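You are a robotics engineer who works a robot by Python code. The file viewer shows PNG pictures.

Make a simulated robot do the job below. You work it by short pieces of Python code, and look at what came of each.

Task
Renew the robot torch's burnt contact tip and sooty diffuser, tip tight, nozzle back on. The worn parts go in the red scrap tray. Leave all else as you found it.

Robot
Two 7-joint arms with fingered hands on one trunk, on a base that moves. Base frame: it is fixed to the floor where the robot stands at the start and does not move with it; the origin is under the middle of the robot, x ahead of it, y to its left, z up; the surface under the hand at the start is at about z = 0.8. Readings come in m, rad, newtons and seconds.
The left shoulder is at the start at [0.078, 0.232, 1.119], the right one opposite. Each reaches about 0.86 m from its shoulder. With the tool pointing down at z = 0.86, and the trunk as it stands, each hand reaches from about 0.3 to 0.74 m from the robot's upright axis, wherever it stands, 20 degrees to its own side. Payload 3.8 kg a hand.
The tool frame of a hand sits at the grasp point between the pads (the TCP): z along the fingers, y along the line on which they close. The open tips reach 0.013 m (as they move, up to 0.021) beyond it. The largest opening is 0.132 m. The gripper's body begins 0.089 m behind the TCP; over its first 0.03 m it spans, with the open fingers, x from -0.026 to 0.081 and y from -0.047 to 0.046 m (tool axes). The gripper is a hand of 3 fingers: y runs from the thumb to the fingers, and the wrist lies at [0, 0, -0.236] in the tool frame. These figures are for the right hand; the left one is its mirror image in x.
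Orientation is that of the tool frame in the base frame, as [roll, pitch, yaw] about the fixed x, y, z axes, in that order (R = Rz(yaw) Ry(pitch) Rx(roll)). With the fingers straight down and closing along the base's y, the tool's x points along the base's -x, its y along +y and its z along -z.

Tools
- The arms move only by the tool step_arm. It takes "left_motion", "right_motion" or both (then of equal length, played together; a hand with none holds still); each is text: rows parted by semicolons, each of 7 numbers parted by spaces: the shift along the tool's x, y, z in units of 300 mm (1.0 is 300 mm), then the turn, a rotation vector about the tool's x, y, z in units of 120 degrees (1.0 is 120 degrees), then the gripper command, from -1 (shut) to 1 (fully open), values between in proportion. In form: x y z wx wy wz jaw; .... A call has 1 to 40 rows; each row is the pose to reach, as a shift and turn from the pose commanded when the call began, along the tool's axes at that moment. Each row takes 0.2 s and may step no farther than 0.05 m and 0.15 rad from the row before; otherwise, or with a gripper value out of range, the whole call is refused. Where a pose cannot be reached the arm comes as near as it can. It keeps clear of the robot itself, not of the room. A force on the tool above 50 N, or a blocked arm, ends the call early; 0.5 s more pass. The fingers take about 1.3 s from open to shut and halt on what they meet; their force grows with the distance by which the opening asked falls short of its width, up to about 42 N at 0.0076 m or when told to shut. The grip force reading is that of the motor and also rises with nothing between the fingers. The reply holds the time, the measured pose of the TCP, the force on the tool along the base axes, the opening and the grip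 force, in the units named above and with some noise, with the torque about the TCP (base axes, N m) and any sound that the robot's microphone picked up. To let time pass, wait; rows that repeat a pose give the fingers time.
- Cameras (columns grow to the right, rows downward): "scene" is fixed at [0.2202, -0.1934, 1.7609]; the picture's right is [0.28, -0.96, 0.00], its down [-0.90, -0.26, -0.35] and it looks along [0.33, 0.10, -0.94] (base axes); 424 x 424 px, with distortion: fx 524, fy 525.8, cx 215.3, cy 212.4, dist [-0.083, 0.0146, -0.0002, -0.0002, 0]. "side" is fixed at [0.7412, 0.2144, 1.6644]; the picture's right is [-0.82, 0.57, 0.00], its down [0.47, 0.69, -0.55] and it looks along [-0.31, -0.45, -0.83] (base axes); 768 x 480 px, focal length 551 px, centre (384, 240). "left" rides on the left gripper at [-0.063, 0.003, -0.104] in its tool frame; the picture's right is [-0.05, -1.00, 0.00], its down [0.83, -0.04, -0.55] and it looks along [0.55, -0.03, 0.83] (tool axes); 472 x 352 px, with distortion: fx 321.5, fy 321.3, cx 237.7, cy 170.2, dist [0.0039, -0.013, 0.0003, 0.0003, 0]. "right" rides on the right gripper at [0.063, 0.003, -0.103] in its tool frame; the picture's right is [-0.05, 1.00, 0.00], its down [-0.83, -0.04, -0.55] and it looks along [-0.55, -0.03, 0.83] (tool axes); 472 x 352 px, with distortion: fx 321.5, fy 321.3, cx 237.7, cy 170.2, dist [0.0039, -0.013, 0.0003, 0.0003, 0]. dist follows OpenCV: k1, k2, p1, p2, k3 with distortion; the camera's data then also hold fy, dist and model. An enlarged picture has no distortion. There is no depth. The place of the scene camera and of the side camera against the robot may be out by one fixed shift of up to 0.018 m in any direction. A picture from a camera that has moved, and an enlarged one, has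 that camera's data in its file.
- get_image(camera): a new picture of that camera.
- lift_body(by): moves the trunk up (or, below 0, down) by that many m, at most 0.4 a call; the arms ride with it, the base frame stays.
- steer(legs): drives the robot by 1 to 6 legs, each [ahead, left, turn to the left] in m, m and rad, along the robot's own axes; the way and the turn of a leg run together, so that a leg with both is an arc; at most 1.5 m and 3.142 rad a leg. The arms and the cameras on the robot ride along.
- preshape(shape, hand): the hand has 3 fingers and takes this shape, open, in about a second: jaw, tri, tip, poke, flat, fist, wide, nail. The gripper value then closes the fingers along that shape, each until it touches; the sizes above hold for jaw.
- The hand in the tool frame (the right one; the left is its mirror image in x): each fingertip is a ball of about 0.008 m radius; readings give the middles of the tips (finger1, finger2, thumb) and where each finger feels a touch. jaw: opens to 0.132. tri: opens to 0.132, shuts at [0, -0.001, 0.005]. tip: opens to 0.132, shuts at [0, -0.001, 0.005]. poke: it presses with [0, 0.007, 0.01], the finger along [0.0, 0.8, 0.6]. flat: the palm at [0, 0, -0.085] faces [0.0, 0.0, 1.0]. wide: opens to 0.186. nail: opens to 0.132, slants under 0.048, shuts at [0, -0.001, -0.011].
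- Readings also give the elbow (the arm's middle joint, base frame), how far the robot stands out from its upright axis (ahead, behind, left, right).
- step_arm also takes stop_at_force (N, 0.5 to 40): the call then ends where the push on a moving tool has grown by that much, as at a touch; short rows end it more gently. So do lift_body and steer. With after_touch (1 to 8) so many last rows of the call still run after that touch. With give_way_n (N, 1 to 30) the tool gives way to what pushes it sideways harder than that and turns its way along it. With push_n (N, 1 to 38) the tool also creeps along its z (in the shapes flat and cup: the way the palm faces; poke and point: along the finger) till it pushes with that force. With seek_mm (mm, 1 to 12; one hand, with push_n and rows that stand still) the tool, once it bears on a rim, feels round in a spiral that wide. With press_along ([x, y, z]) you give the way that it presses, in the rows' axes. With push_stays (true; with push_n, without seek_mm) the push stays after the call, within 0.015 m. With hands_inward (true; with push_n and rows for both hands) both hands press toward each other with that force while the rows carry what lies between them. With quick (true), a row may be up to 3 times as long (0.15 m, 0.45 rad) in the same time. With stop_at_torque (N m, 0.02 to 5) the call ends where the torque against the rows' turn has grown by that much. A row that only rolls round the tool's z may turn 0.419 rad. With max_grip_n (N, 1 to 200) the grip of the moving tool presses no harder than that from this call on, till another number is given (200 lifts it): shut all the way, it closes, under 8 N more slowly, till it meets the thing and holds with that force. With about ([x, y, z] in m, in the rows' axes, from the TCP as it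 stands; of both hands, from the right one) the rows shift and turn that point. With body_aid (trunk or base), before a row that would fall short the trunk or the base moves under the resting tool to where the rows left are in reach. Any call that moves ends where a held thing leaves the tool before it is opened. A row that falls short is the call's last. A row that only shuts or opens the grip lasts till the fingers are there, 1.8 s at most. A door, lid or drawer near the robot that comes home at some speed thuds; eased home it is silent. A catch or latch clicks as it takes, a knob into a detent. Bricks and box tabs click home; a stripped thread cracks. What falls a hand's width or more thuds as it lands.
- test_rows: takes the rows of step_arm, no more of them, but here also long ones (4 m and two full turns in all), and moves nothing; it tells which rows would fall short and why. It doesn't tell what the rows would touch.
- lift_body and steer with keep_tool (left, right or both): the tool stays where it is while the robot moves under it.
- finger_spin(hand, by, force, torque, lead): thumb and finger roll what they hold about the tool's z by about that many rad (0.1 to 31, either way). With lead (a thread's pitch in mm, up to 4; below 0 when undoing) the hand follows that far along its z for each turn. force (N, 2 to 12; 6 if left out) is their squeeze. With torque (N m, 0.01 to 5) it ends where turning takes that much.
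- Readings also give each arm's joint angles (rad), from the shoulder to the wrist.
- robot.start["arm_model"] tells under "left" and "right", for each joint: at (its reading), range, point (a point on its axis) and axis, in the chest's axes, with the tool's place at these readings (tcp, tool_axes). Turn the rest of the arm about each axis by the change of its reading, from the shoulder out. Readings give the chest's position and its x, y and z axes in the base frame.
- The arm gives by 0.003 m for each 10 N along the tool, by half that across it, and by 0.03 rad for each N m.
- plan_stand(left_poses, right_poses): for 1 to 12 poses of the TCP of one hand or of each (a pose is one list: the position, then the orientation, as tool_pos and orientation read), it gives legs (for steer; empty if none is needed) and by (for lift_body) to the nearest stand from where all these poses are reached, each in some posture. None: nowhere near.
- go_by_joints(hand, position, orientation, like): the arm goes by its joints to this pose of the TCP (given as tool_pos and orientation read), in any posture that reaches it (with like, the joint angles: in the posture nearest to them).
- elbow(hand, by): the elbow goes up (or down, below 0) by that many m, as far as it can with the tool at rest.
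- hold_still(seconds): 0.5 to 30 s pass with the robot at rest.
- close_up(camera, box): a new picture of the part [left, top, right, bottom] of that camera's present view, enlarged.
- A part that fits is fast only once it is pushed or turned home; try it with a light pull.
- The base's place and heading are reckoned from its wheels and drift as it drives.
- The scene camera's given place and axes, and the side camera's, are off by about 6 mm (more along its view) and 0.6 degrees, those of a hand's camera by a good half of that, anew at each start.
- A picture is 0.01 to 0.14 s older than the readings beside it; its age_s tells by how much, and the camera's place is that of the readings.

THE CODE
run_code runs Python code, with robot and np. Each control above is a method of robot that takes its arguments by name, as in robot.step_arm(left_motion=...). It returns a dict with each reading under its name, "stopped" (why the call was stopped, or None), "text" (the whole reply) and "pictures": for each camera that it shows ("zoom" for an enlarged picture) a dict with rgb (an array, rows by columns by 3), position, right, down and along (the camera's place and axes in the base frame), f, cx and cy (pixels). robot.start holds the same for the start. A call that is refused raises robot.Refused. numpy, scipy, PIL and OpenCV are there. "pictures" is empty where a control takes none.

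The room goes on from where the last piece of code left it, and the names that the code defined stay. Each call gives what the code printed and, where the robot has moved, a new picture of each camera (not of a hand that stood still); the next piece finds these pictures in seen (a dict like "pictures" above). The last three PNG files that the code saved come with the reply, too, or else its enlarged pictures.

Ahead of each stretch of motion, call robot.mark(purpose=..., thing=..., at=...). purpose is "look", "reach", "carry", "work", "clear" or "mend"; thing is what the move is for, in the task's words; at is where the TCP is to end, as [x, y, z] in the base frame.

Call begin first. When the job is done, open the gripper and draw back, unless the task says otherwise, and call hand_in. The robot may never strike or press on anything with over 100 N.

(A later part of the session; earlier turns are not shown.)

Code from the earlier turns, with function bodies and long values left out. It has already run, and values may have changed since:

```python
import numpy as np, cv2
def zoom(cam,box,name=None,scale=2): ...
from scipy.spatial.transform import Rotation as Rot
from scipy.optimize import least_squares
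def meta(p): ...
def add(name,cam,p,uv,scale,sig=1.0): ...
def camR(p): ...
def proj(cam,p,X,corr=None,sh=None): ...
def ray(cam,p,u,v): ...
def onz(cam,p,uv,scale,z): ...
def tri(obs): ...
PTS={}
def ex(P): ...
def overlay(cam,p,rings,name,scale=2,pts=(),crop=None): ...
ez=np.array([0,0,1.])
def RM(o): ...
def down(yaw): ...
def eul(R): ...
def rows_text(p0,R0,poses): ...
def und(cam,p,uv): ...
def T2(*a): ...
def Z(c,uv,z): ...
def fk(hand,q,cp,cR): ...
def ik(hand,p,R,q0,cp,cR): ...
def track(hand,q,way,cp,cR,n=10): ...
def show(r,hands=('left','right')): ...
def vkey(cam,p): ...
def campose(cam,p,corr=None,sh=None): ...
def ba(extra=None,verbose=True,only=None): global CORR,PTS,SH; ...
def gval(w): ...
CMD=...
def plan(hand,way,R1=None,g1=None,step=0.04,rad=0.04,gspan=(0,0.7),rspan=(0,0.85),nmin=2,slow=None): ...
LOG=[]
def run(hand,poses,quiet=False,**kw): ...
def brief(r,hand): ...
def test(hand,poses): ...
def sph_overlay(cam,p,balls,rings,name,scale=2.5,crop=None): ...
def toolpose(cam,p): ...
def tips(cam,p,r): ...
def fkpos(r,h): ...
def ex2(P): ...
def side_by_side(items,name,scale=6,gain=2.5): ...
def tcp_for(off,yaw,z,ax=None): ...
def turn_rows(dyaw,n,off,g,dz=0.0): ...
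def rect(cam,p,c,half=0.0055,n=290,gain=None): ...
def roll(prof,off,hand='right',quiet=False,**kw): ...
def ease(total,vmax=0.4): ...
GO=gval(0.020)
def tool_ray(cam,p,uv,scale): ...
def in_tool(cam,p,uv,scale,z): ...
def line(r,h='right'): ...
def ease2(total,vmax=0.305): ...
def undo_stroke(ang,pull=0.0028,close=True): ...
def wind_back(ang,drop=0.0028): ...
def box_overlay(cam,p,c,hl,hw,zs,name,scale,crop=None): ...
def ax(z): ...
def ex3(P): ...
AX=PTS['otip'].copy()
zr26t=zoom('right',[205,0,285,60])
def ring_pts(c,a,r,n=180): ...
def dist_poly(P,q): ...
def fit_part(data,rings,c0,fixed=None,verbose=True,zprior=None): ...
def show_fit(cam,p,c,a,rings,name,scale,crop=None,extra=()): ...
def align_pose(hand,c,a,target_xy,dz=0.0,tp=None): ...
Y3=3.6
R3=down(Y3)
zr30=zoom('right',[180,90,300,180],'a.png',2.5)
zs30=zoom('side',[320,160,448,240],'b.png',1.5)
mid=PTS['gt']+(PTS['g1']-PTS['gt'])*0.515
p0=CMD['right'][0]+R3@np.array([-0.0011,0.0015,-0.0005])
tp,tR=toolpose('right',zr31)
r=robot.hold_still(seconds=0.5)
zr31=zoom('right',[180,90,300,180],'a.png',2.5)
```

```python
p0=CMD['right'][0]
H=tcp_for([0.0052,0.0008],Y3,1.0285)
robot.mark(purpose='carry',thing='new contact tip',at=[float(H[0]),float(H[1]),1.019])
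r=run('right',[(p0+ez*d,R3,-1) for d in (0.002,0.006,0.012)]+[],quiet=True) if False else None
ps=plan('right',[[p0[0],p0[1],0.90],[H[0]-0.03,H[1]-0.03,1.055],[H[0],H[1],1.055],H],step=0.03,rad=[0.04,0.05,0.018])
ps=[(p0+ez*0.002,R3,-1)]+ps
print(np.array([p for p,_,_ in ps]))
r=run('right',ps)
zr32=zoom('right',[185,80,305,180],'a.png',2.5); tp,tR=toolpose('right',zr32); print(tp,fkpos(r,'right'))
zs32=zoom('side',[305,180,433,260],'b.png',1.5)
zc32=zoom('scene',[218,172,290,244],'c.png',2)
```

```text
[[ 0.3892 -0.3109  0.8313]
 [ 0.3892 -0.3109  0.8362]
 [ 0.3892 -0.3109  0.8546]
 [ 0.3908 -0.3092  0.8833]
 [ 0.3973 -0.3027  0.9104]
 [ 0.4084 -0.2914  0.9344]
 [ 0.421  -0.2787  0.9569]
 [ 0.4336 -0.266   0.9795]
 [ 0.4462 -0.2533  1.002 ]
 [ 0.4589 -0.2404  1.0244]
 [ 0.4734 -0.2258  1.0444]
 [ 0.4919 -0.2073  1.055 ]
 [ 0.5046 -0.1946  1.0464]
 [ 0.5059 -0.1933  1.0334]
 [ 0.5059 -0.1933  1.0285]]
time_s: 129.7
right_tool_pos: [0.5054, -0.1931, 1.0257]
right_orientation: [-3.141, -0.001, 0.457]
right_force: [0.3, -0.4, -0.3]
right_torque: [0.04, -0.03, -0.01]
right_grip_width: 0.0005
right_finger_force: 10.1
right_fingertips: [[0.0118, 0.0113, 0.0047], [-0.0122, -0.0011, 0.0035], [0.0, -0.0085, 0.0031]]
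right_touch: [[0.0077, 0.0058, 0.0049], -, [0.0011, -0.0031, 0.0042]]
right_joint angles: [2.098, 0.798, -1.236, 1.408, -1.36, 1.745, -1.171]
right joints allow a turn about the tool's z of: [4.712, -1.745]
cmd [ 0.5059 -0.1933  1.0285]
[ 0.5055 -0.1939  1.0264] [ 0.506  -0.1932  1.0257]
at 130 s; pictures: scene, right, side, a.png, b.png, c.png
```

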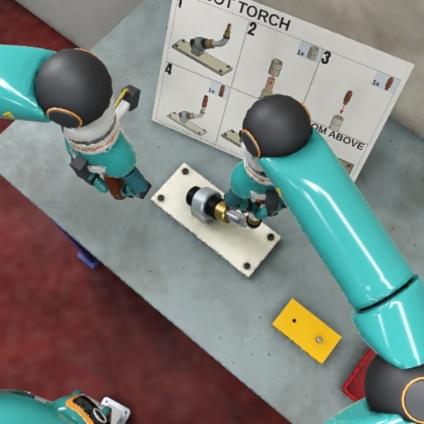

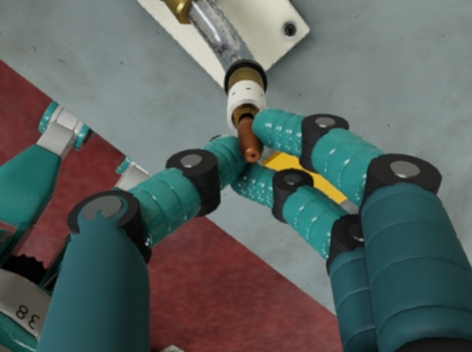

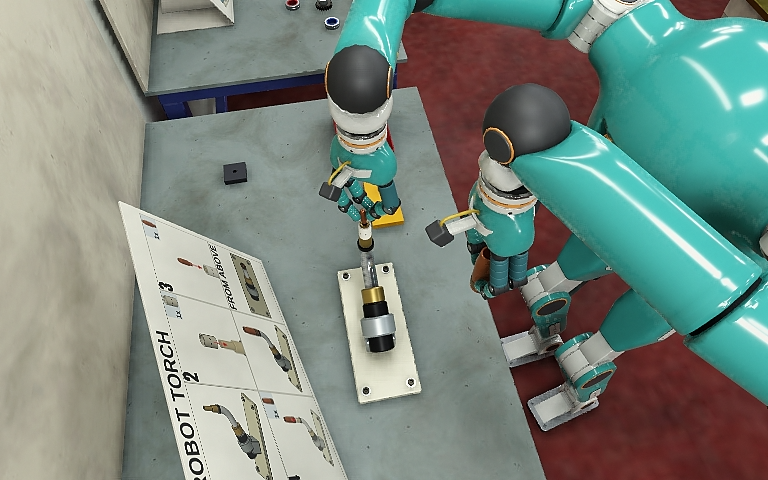

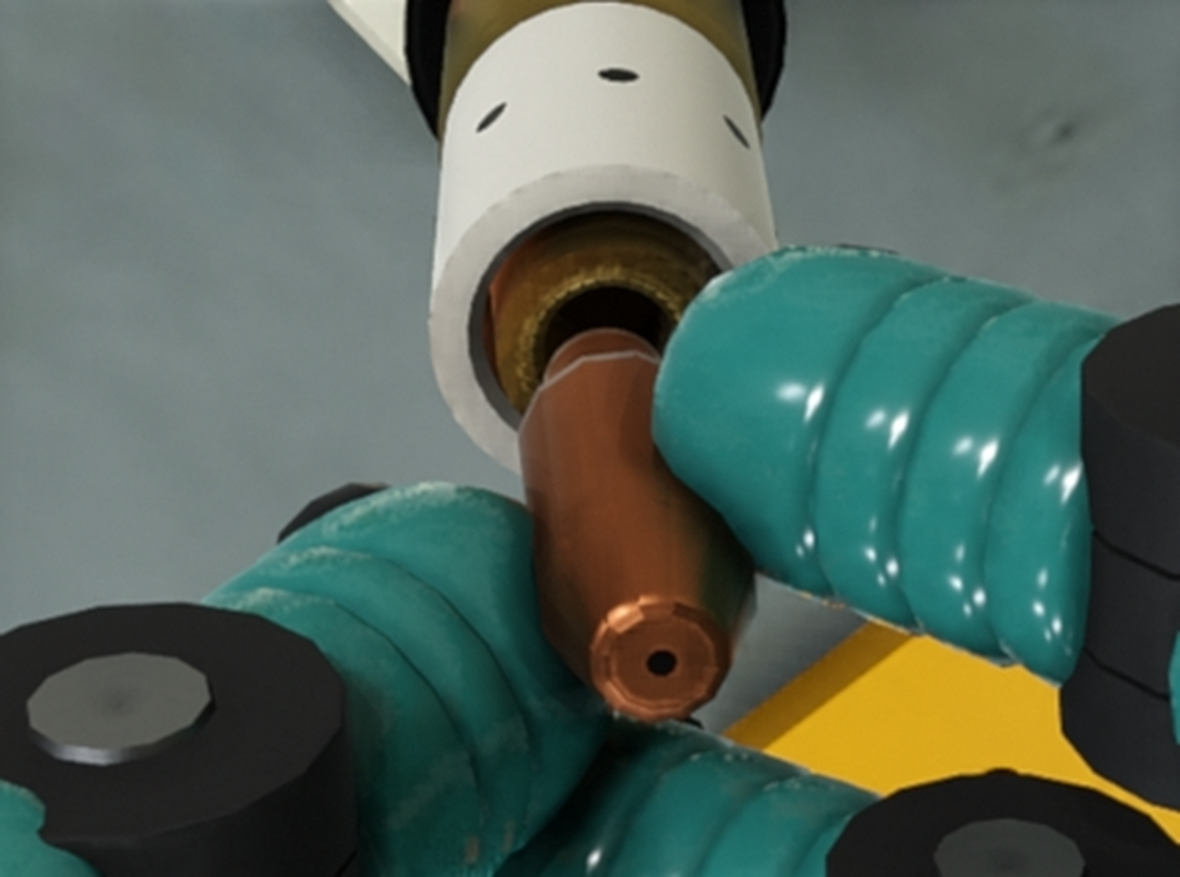

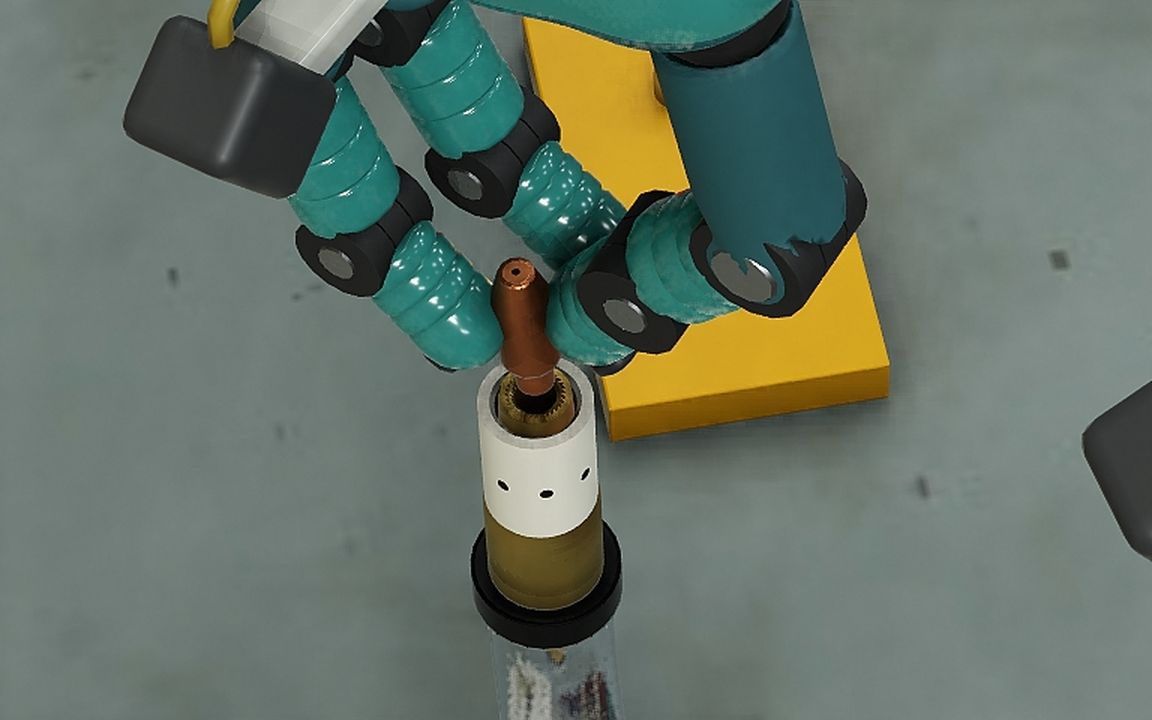

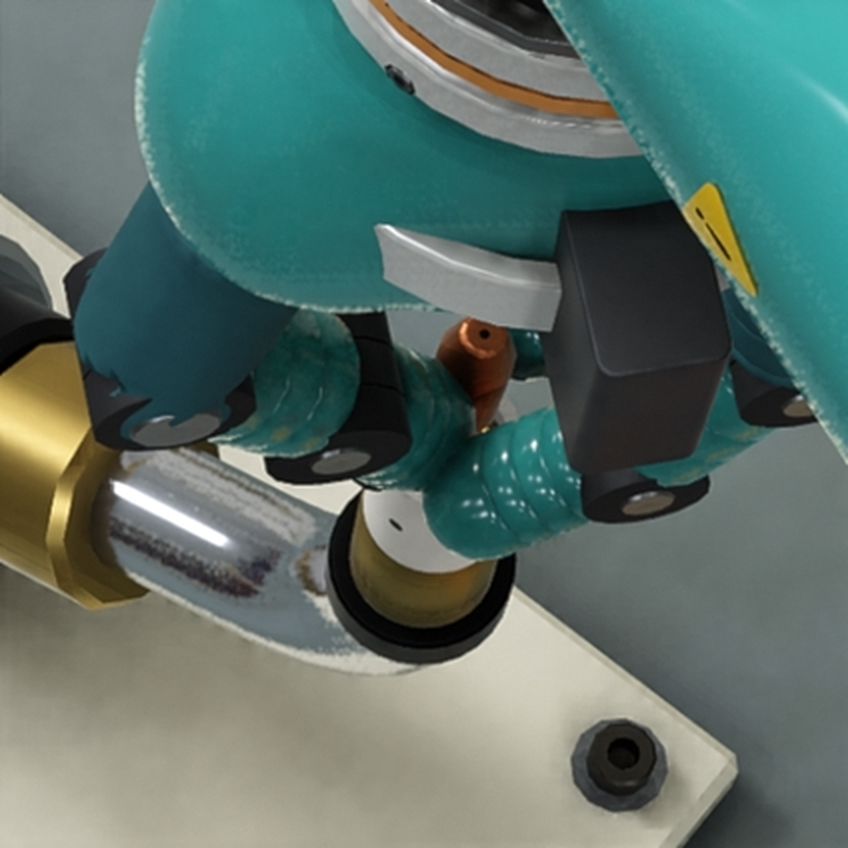

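```python
def fit_part(data,rings,c0,fixed=None,verbose=True,zprior=None):
    fixed=fixed or {}; hv=sorted({vkey(c,p) for c,p,*_ in data if c in('left','right')})
    def res(x):
        c=x[:3]; a=np.array([x[3],x[4],1.]); a/=np.linalg.norm(a); out=[]
        for cam,p,sc,rn,uvs in data:
            X=ring_pts(c+a*rings[rn][0],a,rings[rn][1]) if rn in rings else ring_pts(np.array([AX[0],AX[1],fixed[rn][0]]),ez,fixed[rn][1])
            k=vkey(cam,p)
            if k in hv: i=hv.index(k); X=X-x[5+3*i:8+3*i]
            P=(proj(cam,p,X)+0.5)*sc-0.5; sg=1.5 if cam in('scene','side') else 2.0
            if rn in rings and rings[rn][1]==0: out+=list((P[0]-np.array(uvs[0]))/sg*2)
            else: out+=[dist_poly(P,np.array(q,float))/sg for q in uvs]
        out+=list(x[5:]/0.001)
        if zprior: out.append((c[2]-zprior[0])/zprior[1])
        return np.array(out)
    s=least_squares(res,np.r_[c0,0,0,np.zeros(3*len(hv))],x_scale=1e-3); sd=np.sqrt(np.diag(np.linalg.inv(s.jac.T@s.jac)))
    if verbose: print('foot',s.x[:3],'+-',sd[:3],'lean',s.x[3:5],'+-',sd[3:5],'views',s.x[5:],'rms',np.sqrt((s.fun**2).mean())); print(np.round(s.fun,1))
    a=np.array([s.x[3],s.x[4],1.]); return s.x[:3],a/np.linalg.norm(a)
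AX=PTS['otip'].copy()
TRG={'top':(0.029,0),'sh':(0.007,0.0047),'end':(0.0003,0.0028)}
FX={'dtop':(0.9968,0.0095),'dbot':(0.9708,0.0095)}
data=[('side',zs32,1.5,'top',[(515,271)]),('scene',zc32,2,'top',[(484,334)]),('right',zr32,2.5,'top',[(661,662)]),
('side',zs32,1.5,'end',[(519,384),(535,396),(552,383)]),('side',zs32,1.5,'sh',[(507,368),(530,378),(552,370)]),
('right',zr32,2.5,'end',[(548,366),(570,340),(603,328),(640,338)]),('right',zr32,2.5,'sh',[(520,430),(540,385),(582,356),(630,351)]),
('right',zr32,2.5,'dtop',[(430,320),(470,222),(610,165),(720,197),(460,425)]),('right',zr32,2.5,'dbot',[(480,50),(610,1),(720,47)])]
cT,aT=fit_part(data,TRG,np.array([AX[0],AX[1],1.003]),FX)
print('offset from the hole',cT-PTS['post'],'lean in tool axes',R3.T@aT)
EXT=[(0.9987,0.0059),(0.9987,0.0032),(0.9968,0.0095)]
show_fit('side',zs32,cT,aT,{k:v for k,v in TRG.items()}|{'t':(0.029,0.0025)},'a.png',5,(1550,800,2050,1550),EXT); show_fit('right',zr32,cT,aT,TRG|{'t':(0.029,0.0025)},'b.png',2.5,None,EXT)
```

```text
foot [ 0.5111 -0.1912  1.0033] +- [0.0001 0.0001 0.0001] lean [ 0.0404 -0.0569] +- [0.003  0.0028] views [-0.0005  0.0006 -0.0003] rms 0.9142661033237324
[ 1.9  0.6 -0.2 -0.2  0.8  0.2 -0.6  1.5  0.5 -1.  -0.4  0.1  1.   0.   0.5  1.3 -0.6 -0.5 -0.7 -1.2 -0.9  0.2 -1.8 -0.2  0.2  1.2 -0.2  2.4 -0.5  0.6 -0.3]
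offset from the hole [0.0003 0.0006 0.0045] lean in tool axes [ 0.011   0.0687 -0.9976]
at 130 s; pictures: a.png, b.png
```

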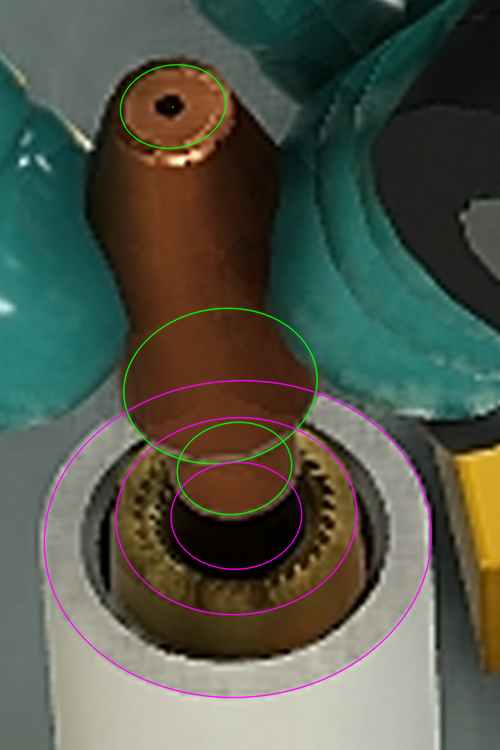

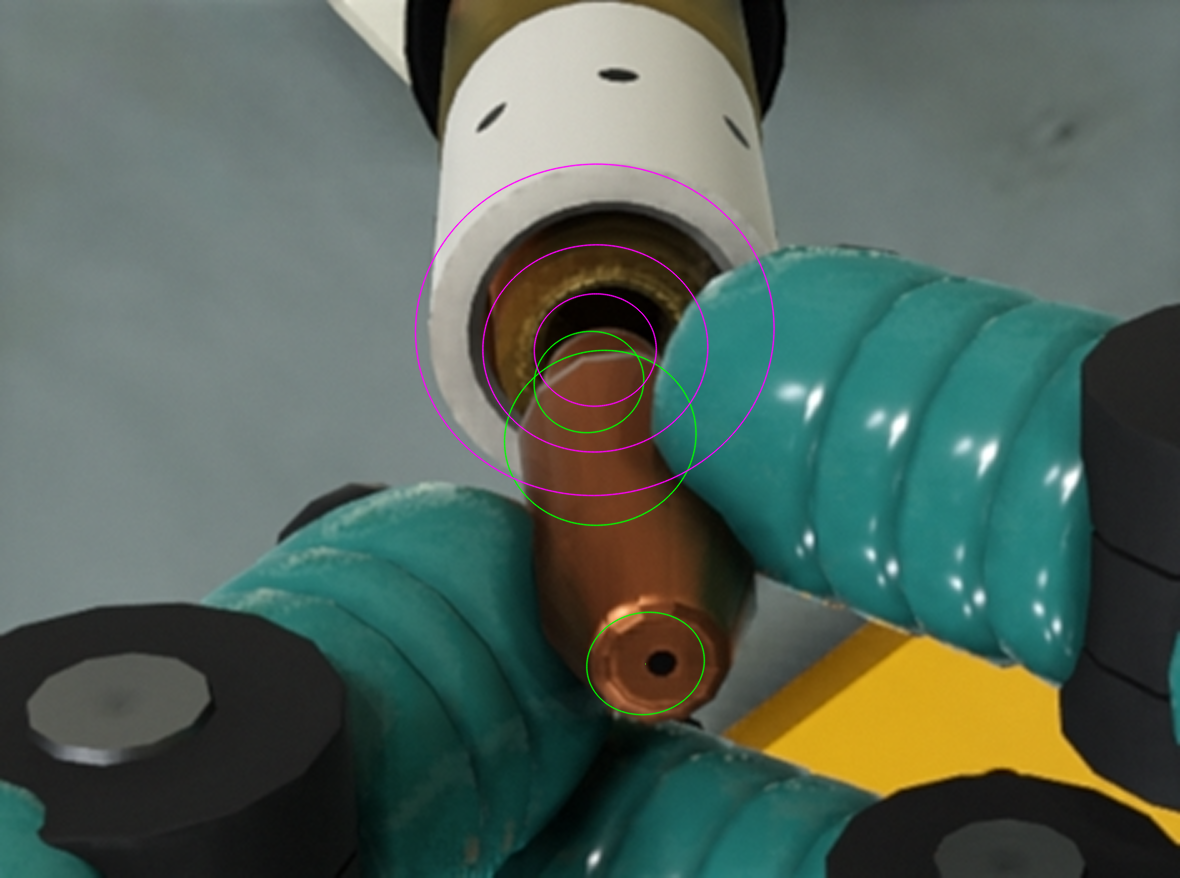

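```python
tpm=(tp+np.array([-0.0005,0.0006,-0.0003]))
FOOT=R3.T@(cT-tpm); AXT=R3.T@aT; print('foot in tool',FOOT)
p1,R1=align_pose('right',cT,aT,AX,tp=tpm); print(p1-CMD['right'][0])
p0,R0,_=CMD['right']; w=Rot.from_matrix(R1@R0.T).as_rotvec()
ps=[(p0+(p1-p0)*0.5-ez*0.0005,Rot.from_rotvec(w*0.5).as_matrix()@R0,-1),(p1-ez*0.0015,R1,-1)]+[(p1-ez*d,R1,-1) for d in (0.003,0.0045,0.006,0.0072,0.0082,0.009)]
r=run('right',ps,stop_at_force=3.5)
zr33=zoom('right',[185,80,305,180],'a.png',2.5); tp,tR=toolpose('right',zr33); print(tp,fkpos(r,'right'))
zs33=zoom('side',[305,180,433,260],'b.png',1.5)
zc33=zoom('scene',[218,172,290,244],'c.png',2)
```

```text
foot in tool [0.0064 0.0009 0.0228]
[-0.0012  0.0007 -0.0002]
time_s: 131.5
right_tool_pos: [0.5045, -0.1923, 1.0188]
right_orientation: [3.073, -0.016, 0.455]
right_force: [-0.5, 0.0, 2.4]
right_torque: [-0.01, -0.03, -0.02]
right_grip_width: 0.0004
right_finger_force: 10.0
right_fingertips: [[0.0118, 0.0113, 0.0047], [-0.0122, -0.0011, 0.0035], [0.0, -0.0085, 0.0031]]
right_touch: [[0.0074, 0.0063, 0.0053], -, [0.0008, -0.0026, 0.0043]]
right_joint angles: [2.103, 0.798, -1.257, 1.468, -1.412, 1.731, -1.124]
right joints allow a turn about the tool's z of: [4.189, -1.745]
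cmd [ 0.5047 -0.1926  1.0193]
[ 0.5048 -0.1922  1.0205] [ 0.5049 -0.1927  1.0187]
at 132 s; pictures: scene, right, side, a.png, b.png, c.png
```

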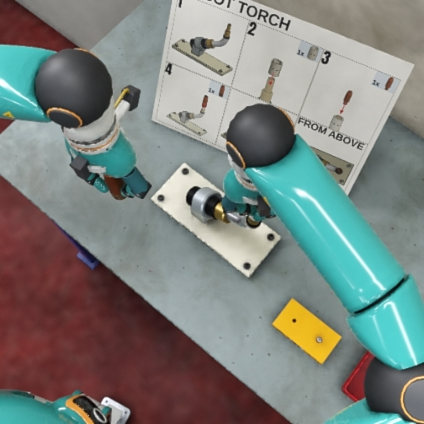

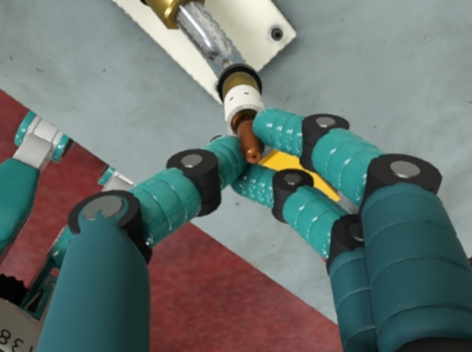

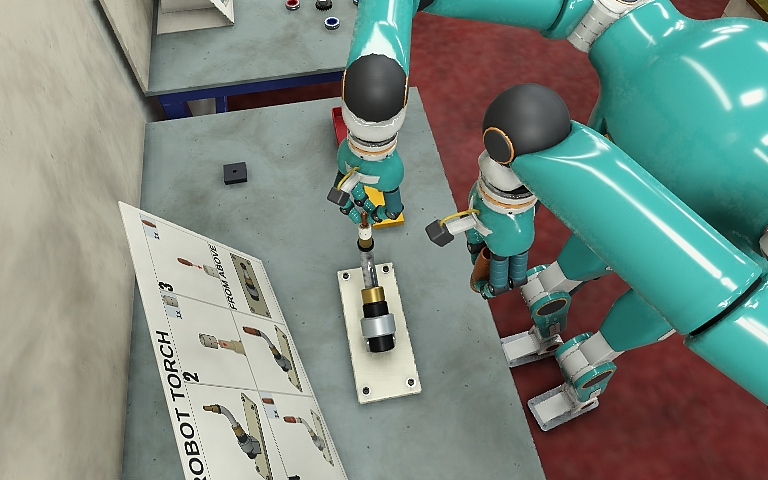

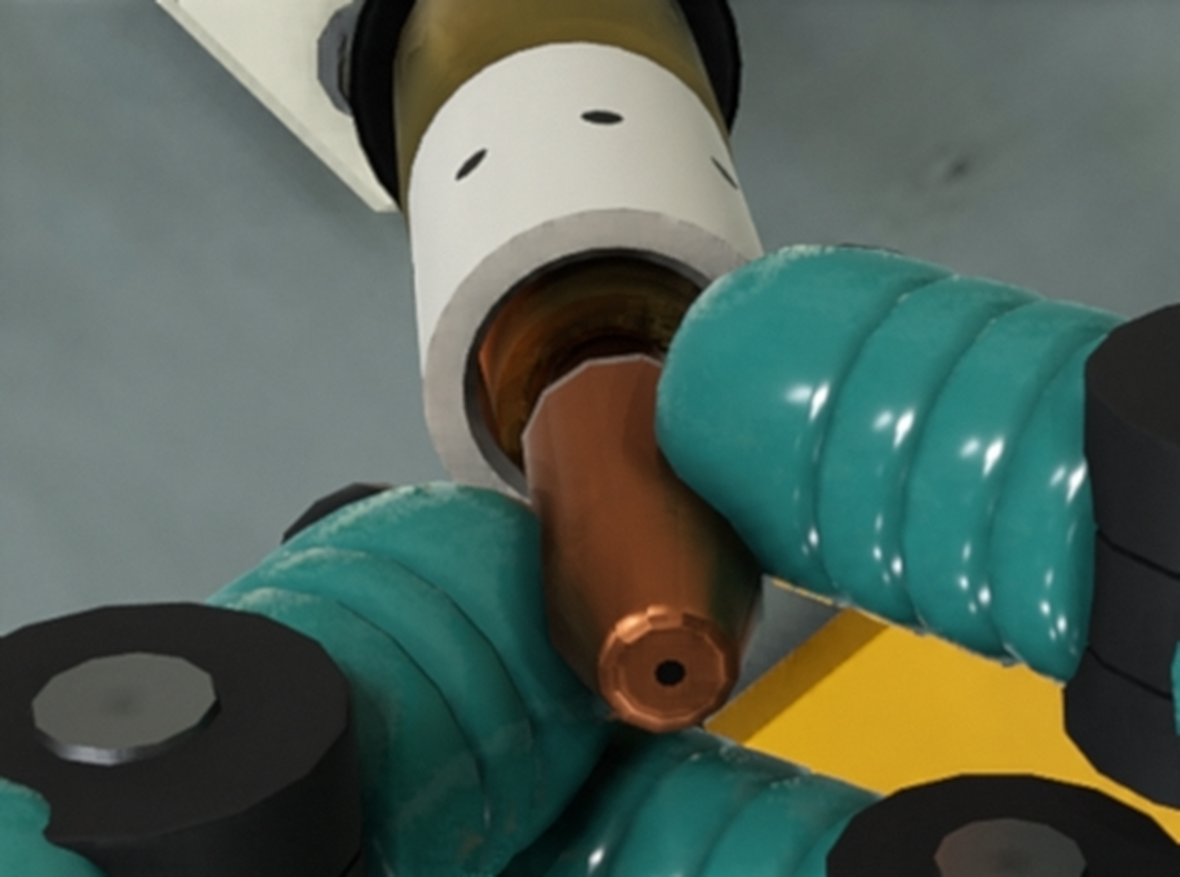

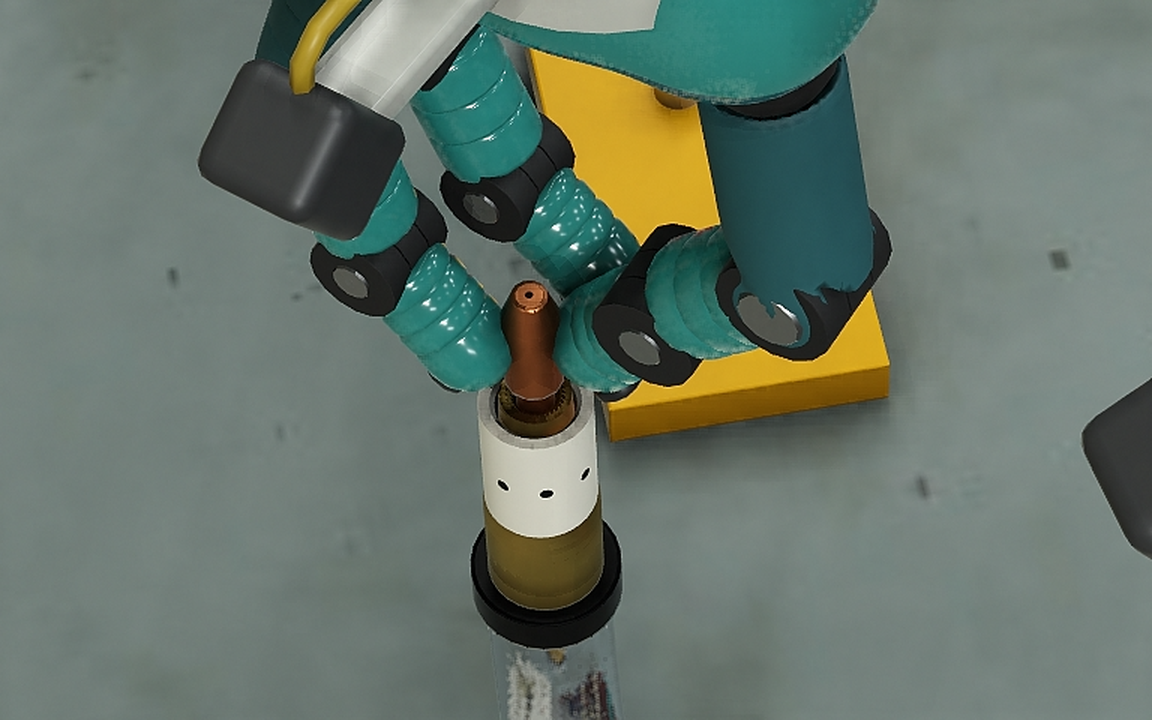

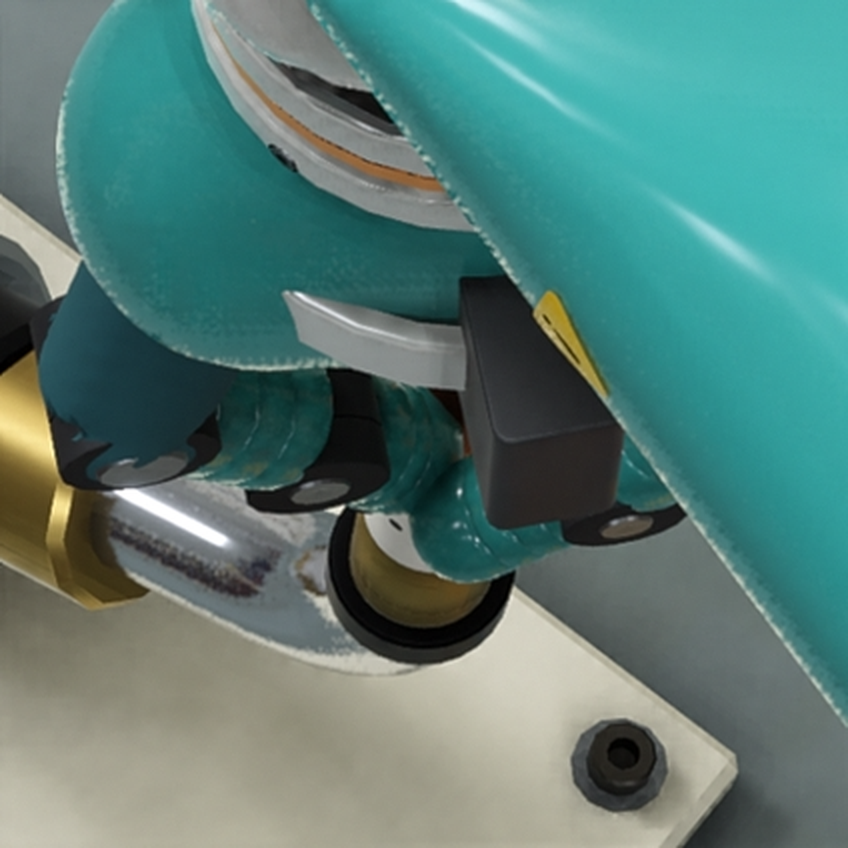

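```python
data=[('side',zs33,1.5,'top',[(529,295)]),('right',zr33,2.5,'top',[(670,672)]),
('side',zs33,1.5,'sh',[(510,391),(534,401),(557,392)]),
('right',zr33,2.5,'sh',[(524,435),(544,392),(586,362),(636,355)]),
('right',zr33,2.5,'dtop',[(424,385),(470,272),(615,209),(720,240),(450,482)]),('right',zr33,2.5,'dbot',[(410,185),(460,85),(585,42),(690,88)])]
cT,aT=fit_part(data,TRG,np.array([AX[0],AX[1],0.997]),FX)
print('offset from the hole',cT-PTS['post'],'top above the seat',cT[2]+0.029-AX[2])
```

```text
foot [ 0.511  -0.1916  0.9969] +- [0.0002 0.0002 0.0004] lean [-0.0054 -0.0095] +- [0.0057 0.0049] views [-0.0007 -0.     -0.0013] rms 0.6644711668614288
[ 0.1  0.6  0.1  0.1  0.3  0.4  0.5  0.1 -0.2 -0.2  0.1 -0.9 -0.4 -0.4 -0.7  1.4 -0.4  1.   0.8  1.2 -0.7 -0.  -1.3]
offset from the hole [ 0.0001  0.0002 -0.0019] top above the seat 0.004922207007607371
at 132 s; pictures: none, as the robot has not moved
```

```python
robot.mark(purpose='work',thing='new contact tip',at=[float(a) for a in CMD['right'][0]-ez*0.005])
ps=turn_rows(-3.9,27,FOOT,-1,dz=-0.0010)
r=run('right',ps,stop_at_torque=0.2)
zr34=zoom('right',[185,80,305,180],'a.png',2.5); tp,tR=toolpose('right',zr34); print(tp,fkpos(r,'right'))
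zs34=zoom('side',[305,180,433,260],'b.png',1.5)
zc34=zoom('scene',[218,172,290,244],'c.png',2)
```

```text
time_s: 137.3
right_tool_pos: [0.5169, -0.1952, 1.0172]
right_orientation: [3.069, -0.009, 2.837]
right_force: [-0.8, -1.4, 4.0]
right_torque: [0.01, 0.03, 0.03]
right_grip_width: 0.0
right_finger_force: 9.6
right_fingertips: [[0.0113, 0.0099, 0.0055], [-0.0122, -0.0011, 0.0035], [0.0, -0.0085, 0.0031]]
right_touch: [[0.0089, 0.0058, 0.0047], -, [0.0024, -0.0033, 0.004]]
right_joint angles: [2.255, 0.85, -1.543, 1.388, -1.145, 1.51, 2.625]
right joints allow a turn about the tool's z of: [0.349, -5.585]
cmd [ 0.5173 -0.1962  1.0183]
[ 0.5164 -0.1964  1.0191] [ 0.5165 -0.1958  1.0183]
at 137 s; pictures: scene, right, side, a.png, b.png, c.png
```

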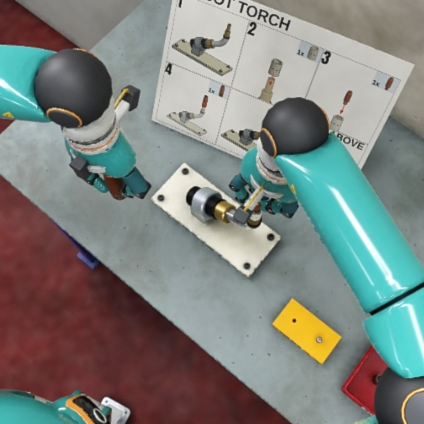

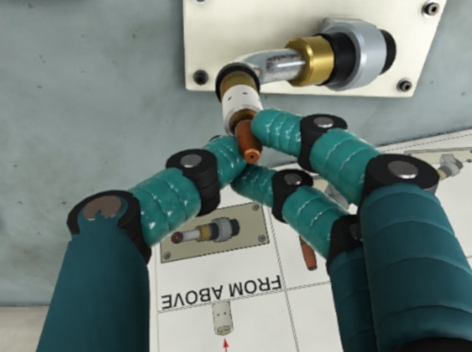

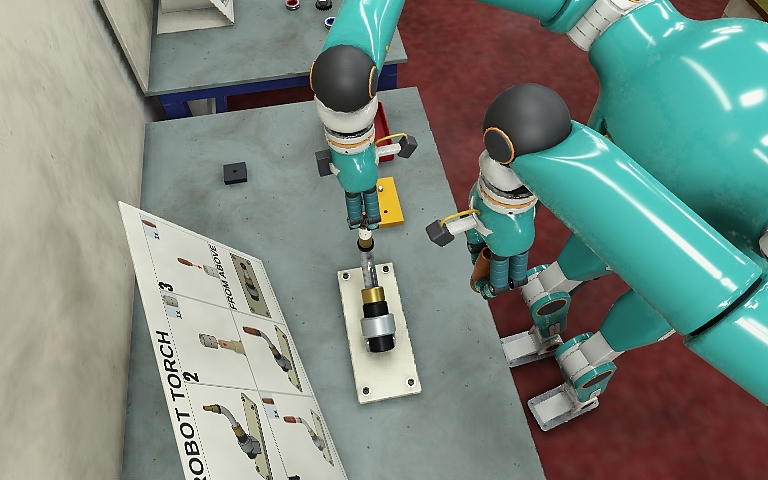

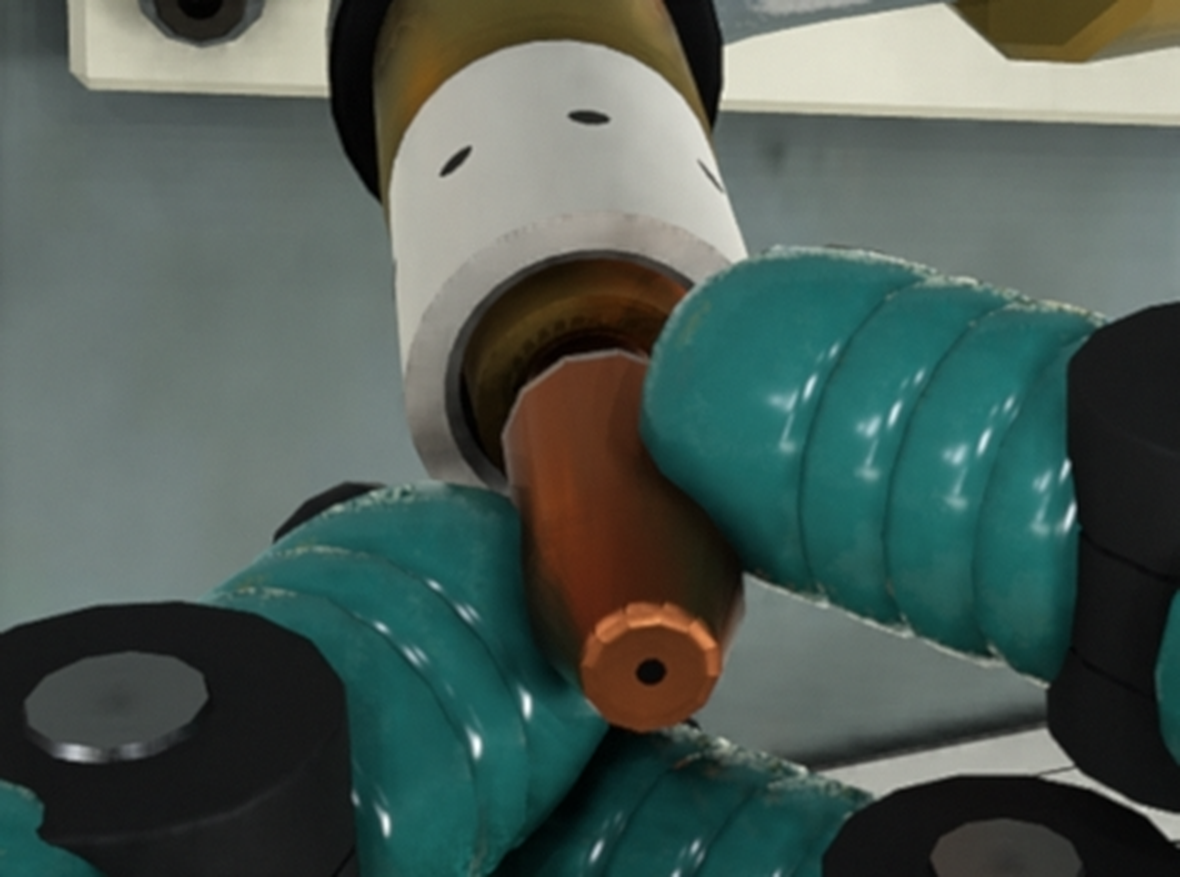

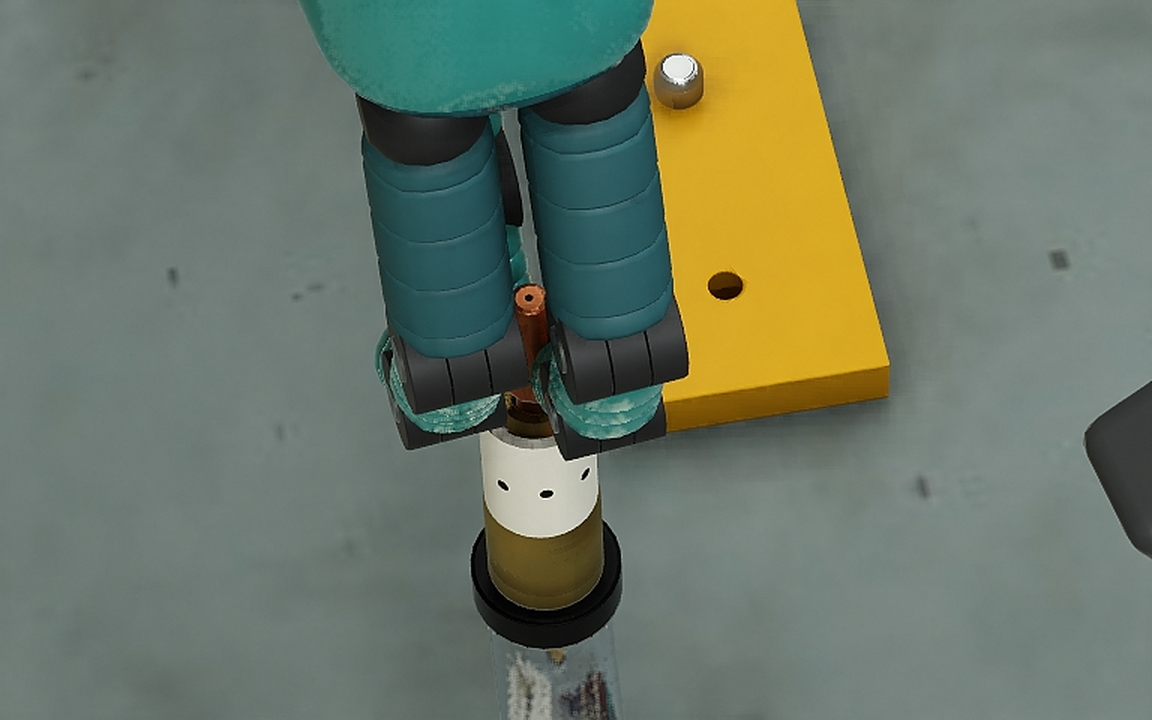

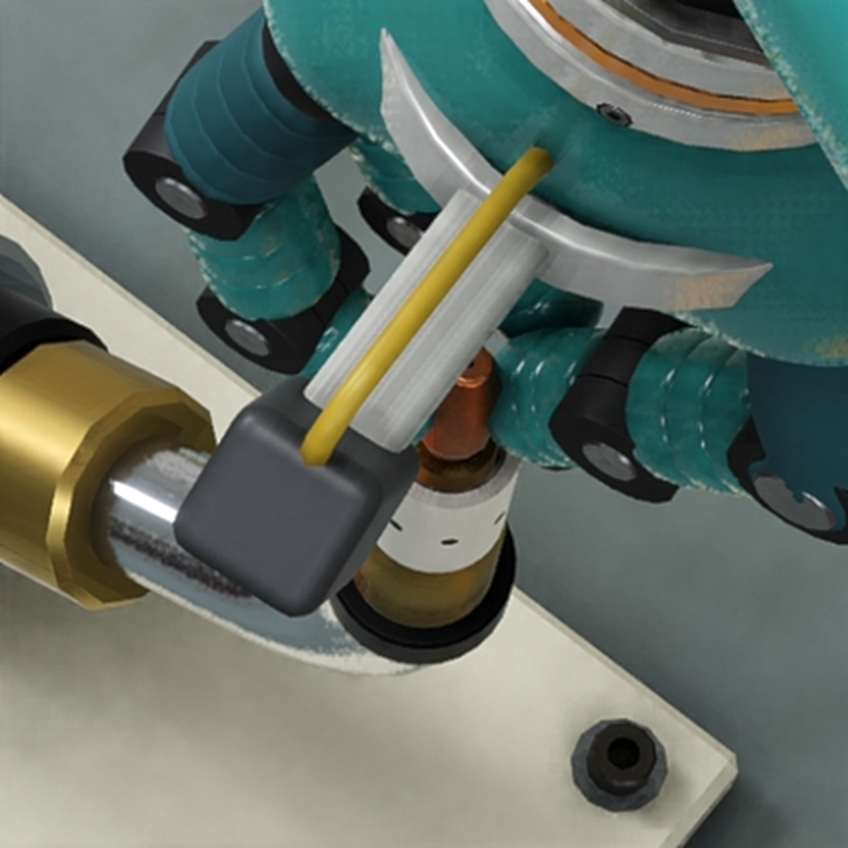

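```python
p0,R0,_=CMD['right']; c=p0+R0@FOOT; print('commanded axis',c)
OFF=np.array([0.0061,0.0011,0]); Yc=3.6-3.9
pv=tcp_for(OFF,Yc,1.0195,c)
r=run('right',[(p0,R0,GO),(p0+(pv-p0)*0.3,Rot.from_rotvec(0.3*Rot.from_matrix(down(Yc)@R0.T).as_rotvec()).as_matrix()@R0,GO),(pv,down(Yc),GO)],quiet=True); line(r)
r=roll([(a,0,GO) for a in ease2(5.4)],OFF,quiet=True); line(r)
zr35=zoom('right',[185,80,305,180],'a.png',2.5); tp,tR=toolpose('right',zr35); print(tp,fkpos(r,'right'))
zs35=zoom('side',[305,180,433,260],'b.png',1.5)
```

```text
commanded axis [ 0.5117 -0.1919  0.9957]
139.2 None pos [0.5168, -0.1947, 1.0167] F [0.1, 0.0, -0.2] None Tz 0.01 w 0.0205 0.1 None q7 2.639 heard None
143.5 None pos [0.5126, -0.1974, 1.018] F [0.0, 0.6, 0.0] None Tz -0.03 w 0.0205 0.0 None q7 -2.688 heard None
[ 0.5131 -0.1977  1.0193] [ 0.5126 -0.1983  1.0189]
at 143 s; pictures: scene, right, side, a.png, b.png
```

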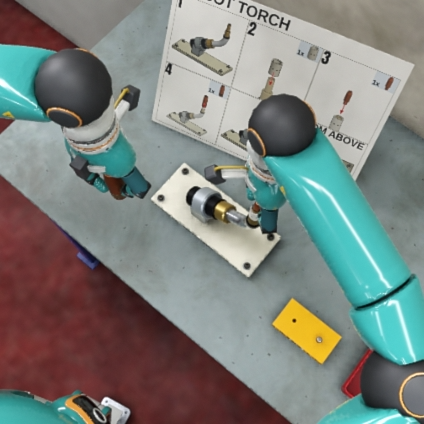

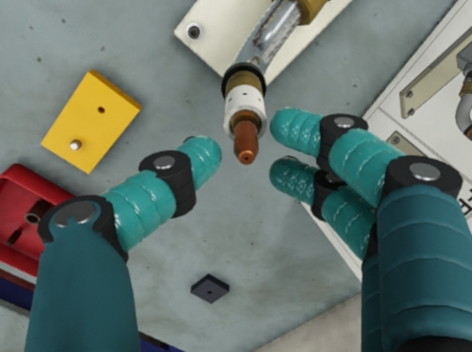

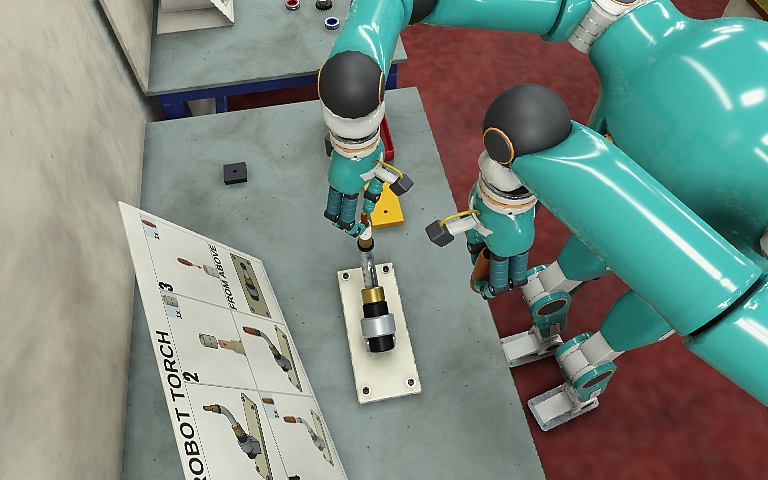

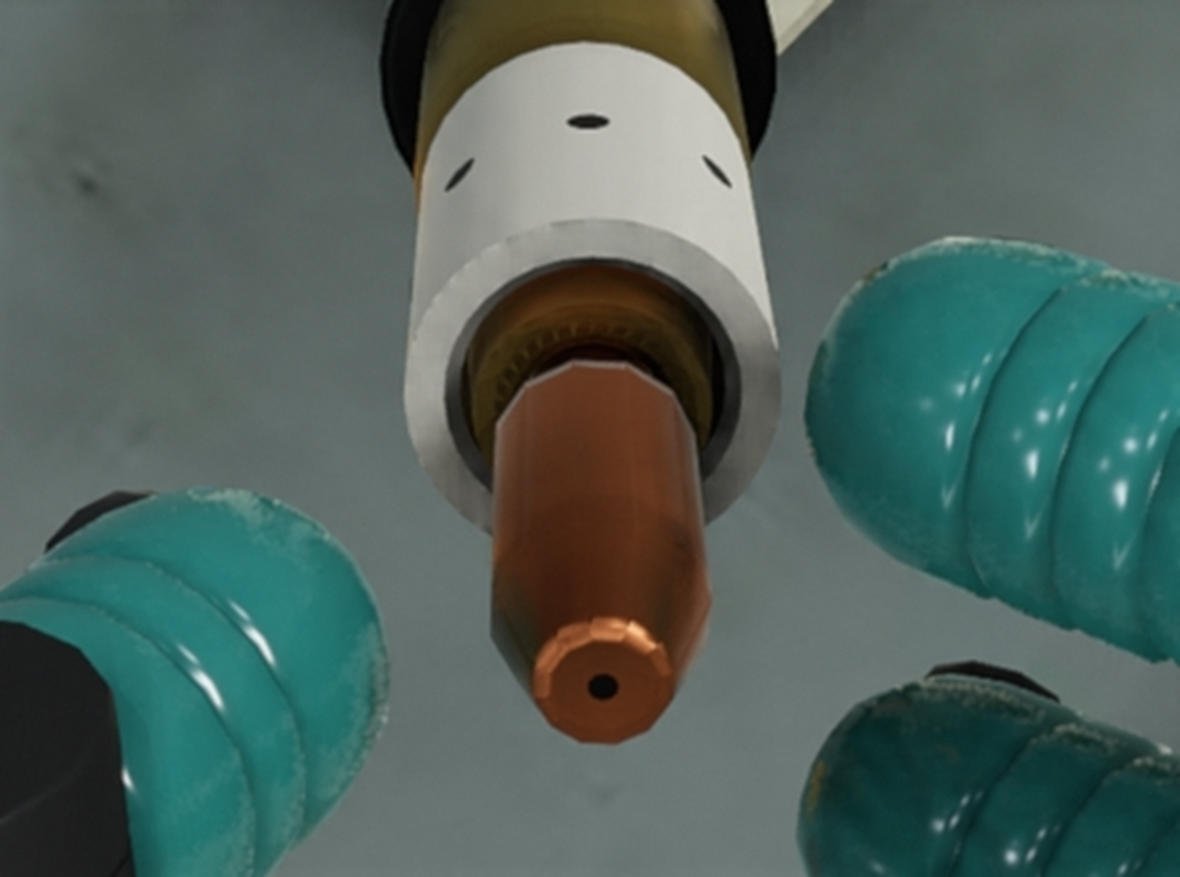

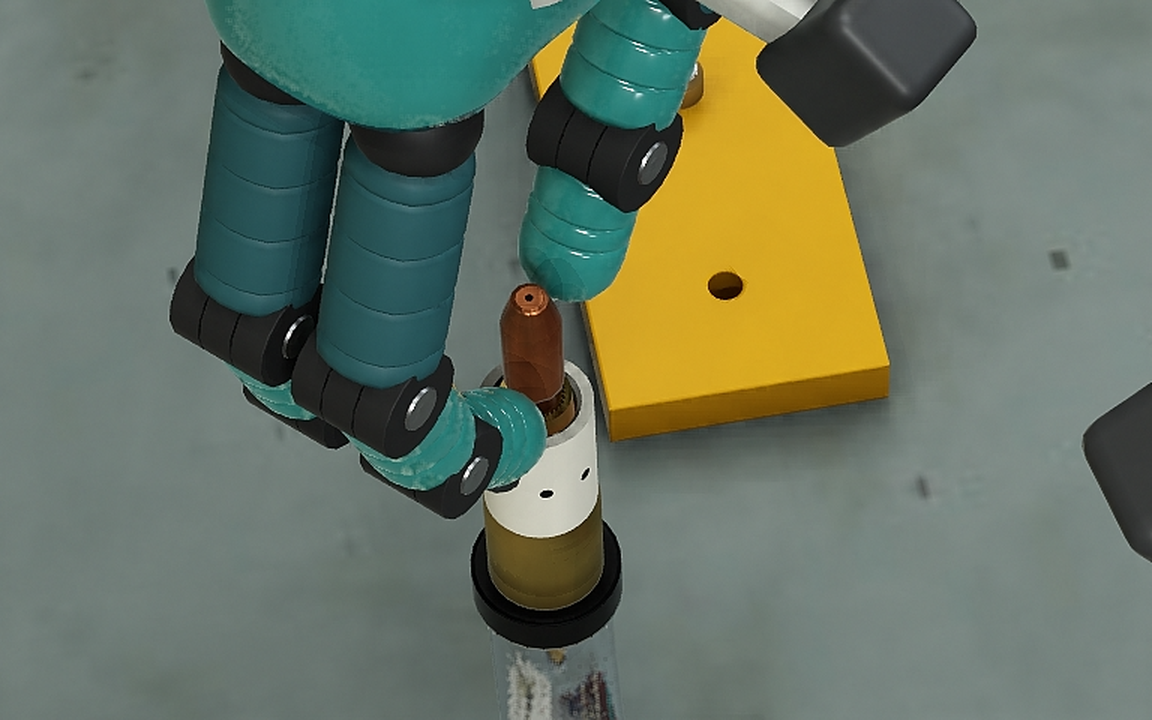

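```python
def tip_height(p=None):
    p=p or zoom('side',[305,180,433,260])
    zs=np.linspace(1.018,1.028,101); uv=proj('side',p,np.stack([0*zs+AX[0],0*zs+AX[1],zs],1))
    g=cv2.GaussianBlur(p['rgb'][...,0].astype(np.float32),(0,0),0.8)
    ring=cv2.GaussianBlur(p['rgb'][...,0].astype(np.float32),(0,0),2.5); dog=ring-g
    u0,v0=int(uv[:,0].mean()),int(uv[:,1].min()); sub=dog[v0:int(uv[:,1].max())+1,u0-4:u0+5]
    j,i=np.unravel_index(np.argmax(sub),sub.shape); v,u=v0+j,u0-4+i
    w=np.clip(dog[v-2:v+3,u-2:u+3],0,None)**2; vv=v+(w.sum(1)*np.arange(-2,3)).sum()/w.sum(); uu=u+(w.sum(0)*np.arange(-2,3)).sum()/w.sum()
    return round(float(np.interp(-vv,-uv[:,1],zs)-AX[2])*1000,2),round(float(uu),2),round(float(vv),2)
print(tip_height(zs33),tip_height(zs34),tip_height(zs35))
cur=in_tool('right',zr35,(603,686),2.5,-0.0063); print(cur)
def do_stroke(ang,grip=14,tq=0.13):
    p0,R0,_=CMD['right']
    r=run('right',[(p0,R0,-1)],quiet=True,max_grip_n=grip); line(r)
    an=ease2(-ang)
    r=roll([(a,0.001*a/(2*np.pi),-1) for a in an],OFF,quiet=True,stop_at_torque=tq); line(r); return r
def back(ang):
    an=ease2(ang)
    r=roll([(0,0,GO),(an[0]*0.3,0,GO)]+[(a+an[0]*0.3*(1-i/(len(an)-1)),0,GO) for i,a in enumerate(an)],OFF,quiet=True); line(r); return r
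for k in range(2):
    r=do_stroke(5.45)
    if r['stopped']: break
    r=back(5.45); print('   height over the seat, mm',tip_height())
zr36=zoom('right',[185,80,305,180],'a.png',2.5); zs36=zoom('side',[305,180,433,260],'b.png',1.5)
```

```text
(5.23, 352.37, 196.21) (4.45, 352.18, 198.14) (4.47, 352.19, 198.09)
[ 0.0058  0.0003 -0.0063]
145.2 None pos [0.5122, -0.1977, 1.0176] F [-0.5, -0.1, -0.6] [-0.29, -0.27, 0.05] Tz -0.01 w 0.0014 11.3 [[0.0095, 0.0062, 0.0048], None, [0.0032, -0.0024, 0.0039]] q7 -2.686 heard None
149.6 None pos [0.5172, -0.194, 1.0168] F [-0.8, -0.3, -0.2] None Tz 0.03 w 0.0 14.0 [[0.0083, 0.0046, 0.0058], None, [0.0026, -0.0025, 0.0033]] q7 2.693 heard None
155.2 None pos [0.5124, -0.1972, 1.0181] F [0.6, -0.5, -0.6] None Tz 0.0 w 0.0197 0.0 None q7 -2.695 heard None
   height over the seat, mm (3.43, 352.39, 200.67)
156.5 None pos [0.5118, -0.1969, 1.0168] F [-2.1, -1.1, -0.3] [-0.19, -0.33, 0.18] Tz -0.02 w 0.0018 14.0 [[0.0087, 0.0048, 0.0049], None, [0.0022, -0.0029, 0.0043]] q7 -2.695 heard None
160.9 None pos [0.5172, -0.1955, 1.017] F [-1.5, -3.5, 0.6] None Tz 0.04 w 0.0008 13.8 [[0.0086, 0.005, 0.0057], None, [0.0023, -0.0029, 0.0031]] q7 2.7 heard None
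166.6 None pos [0.5123, -0.1977, 1.0147] F [0.2, -0.3, -0.8] None Tz 0.01 w 0.0207 0.1 None q7 -2.693 heard None
   height over the seat, mm (2.36, 352.45, 203.32)
at 167 s; pictures: scene, side, a.png, b.png
```

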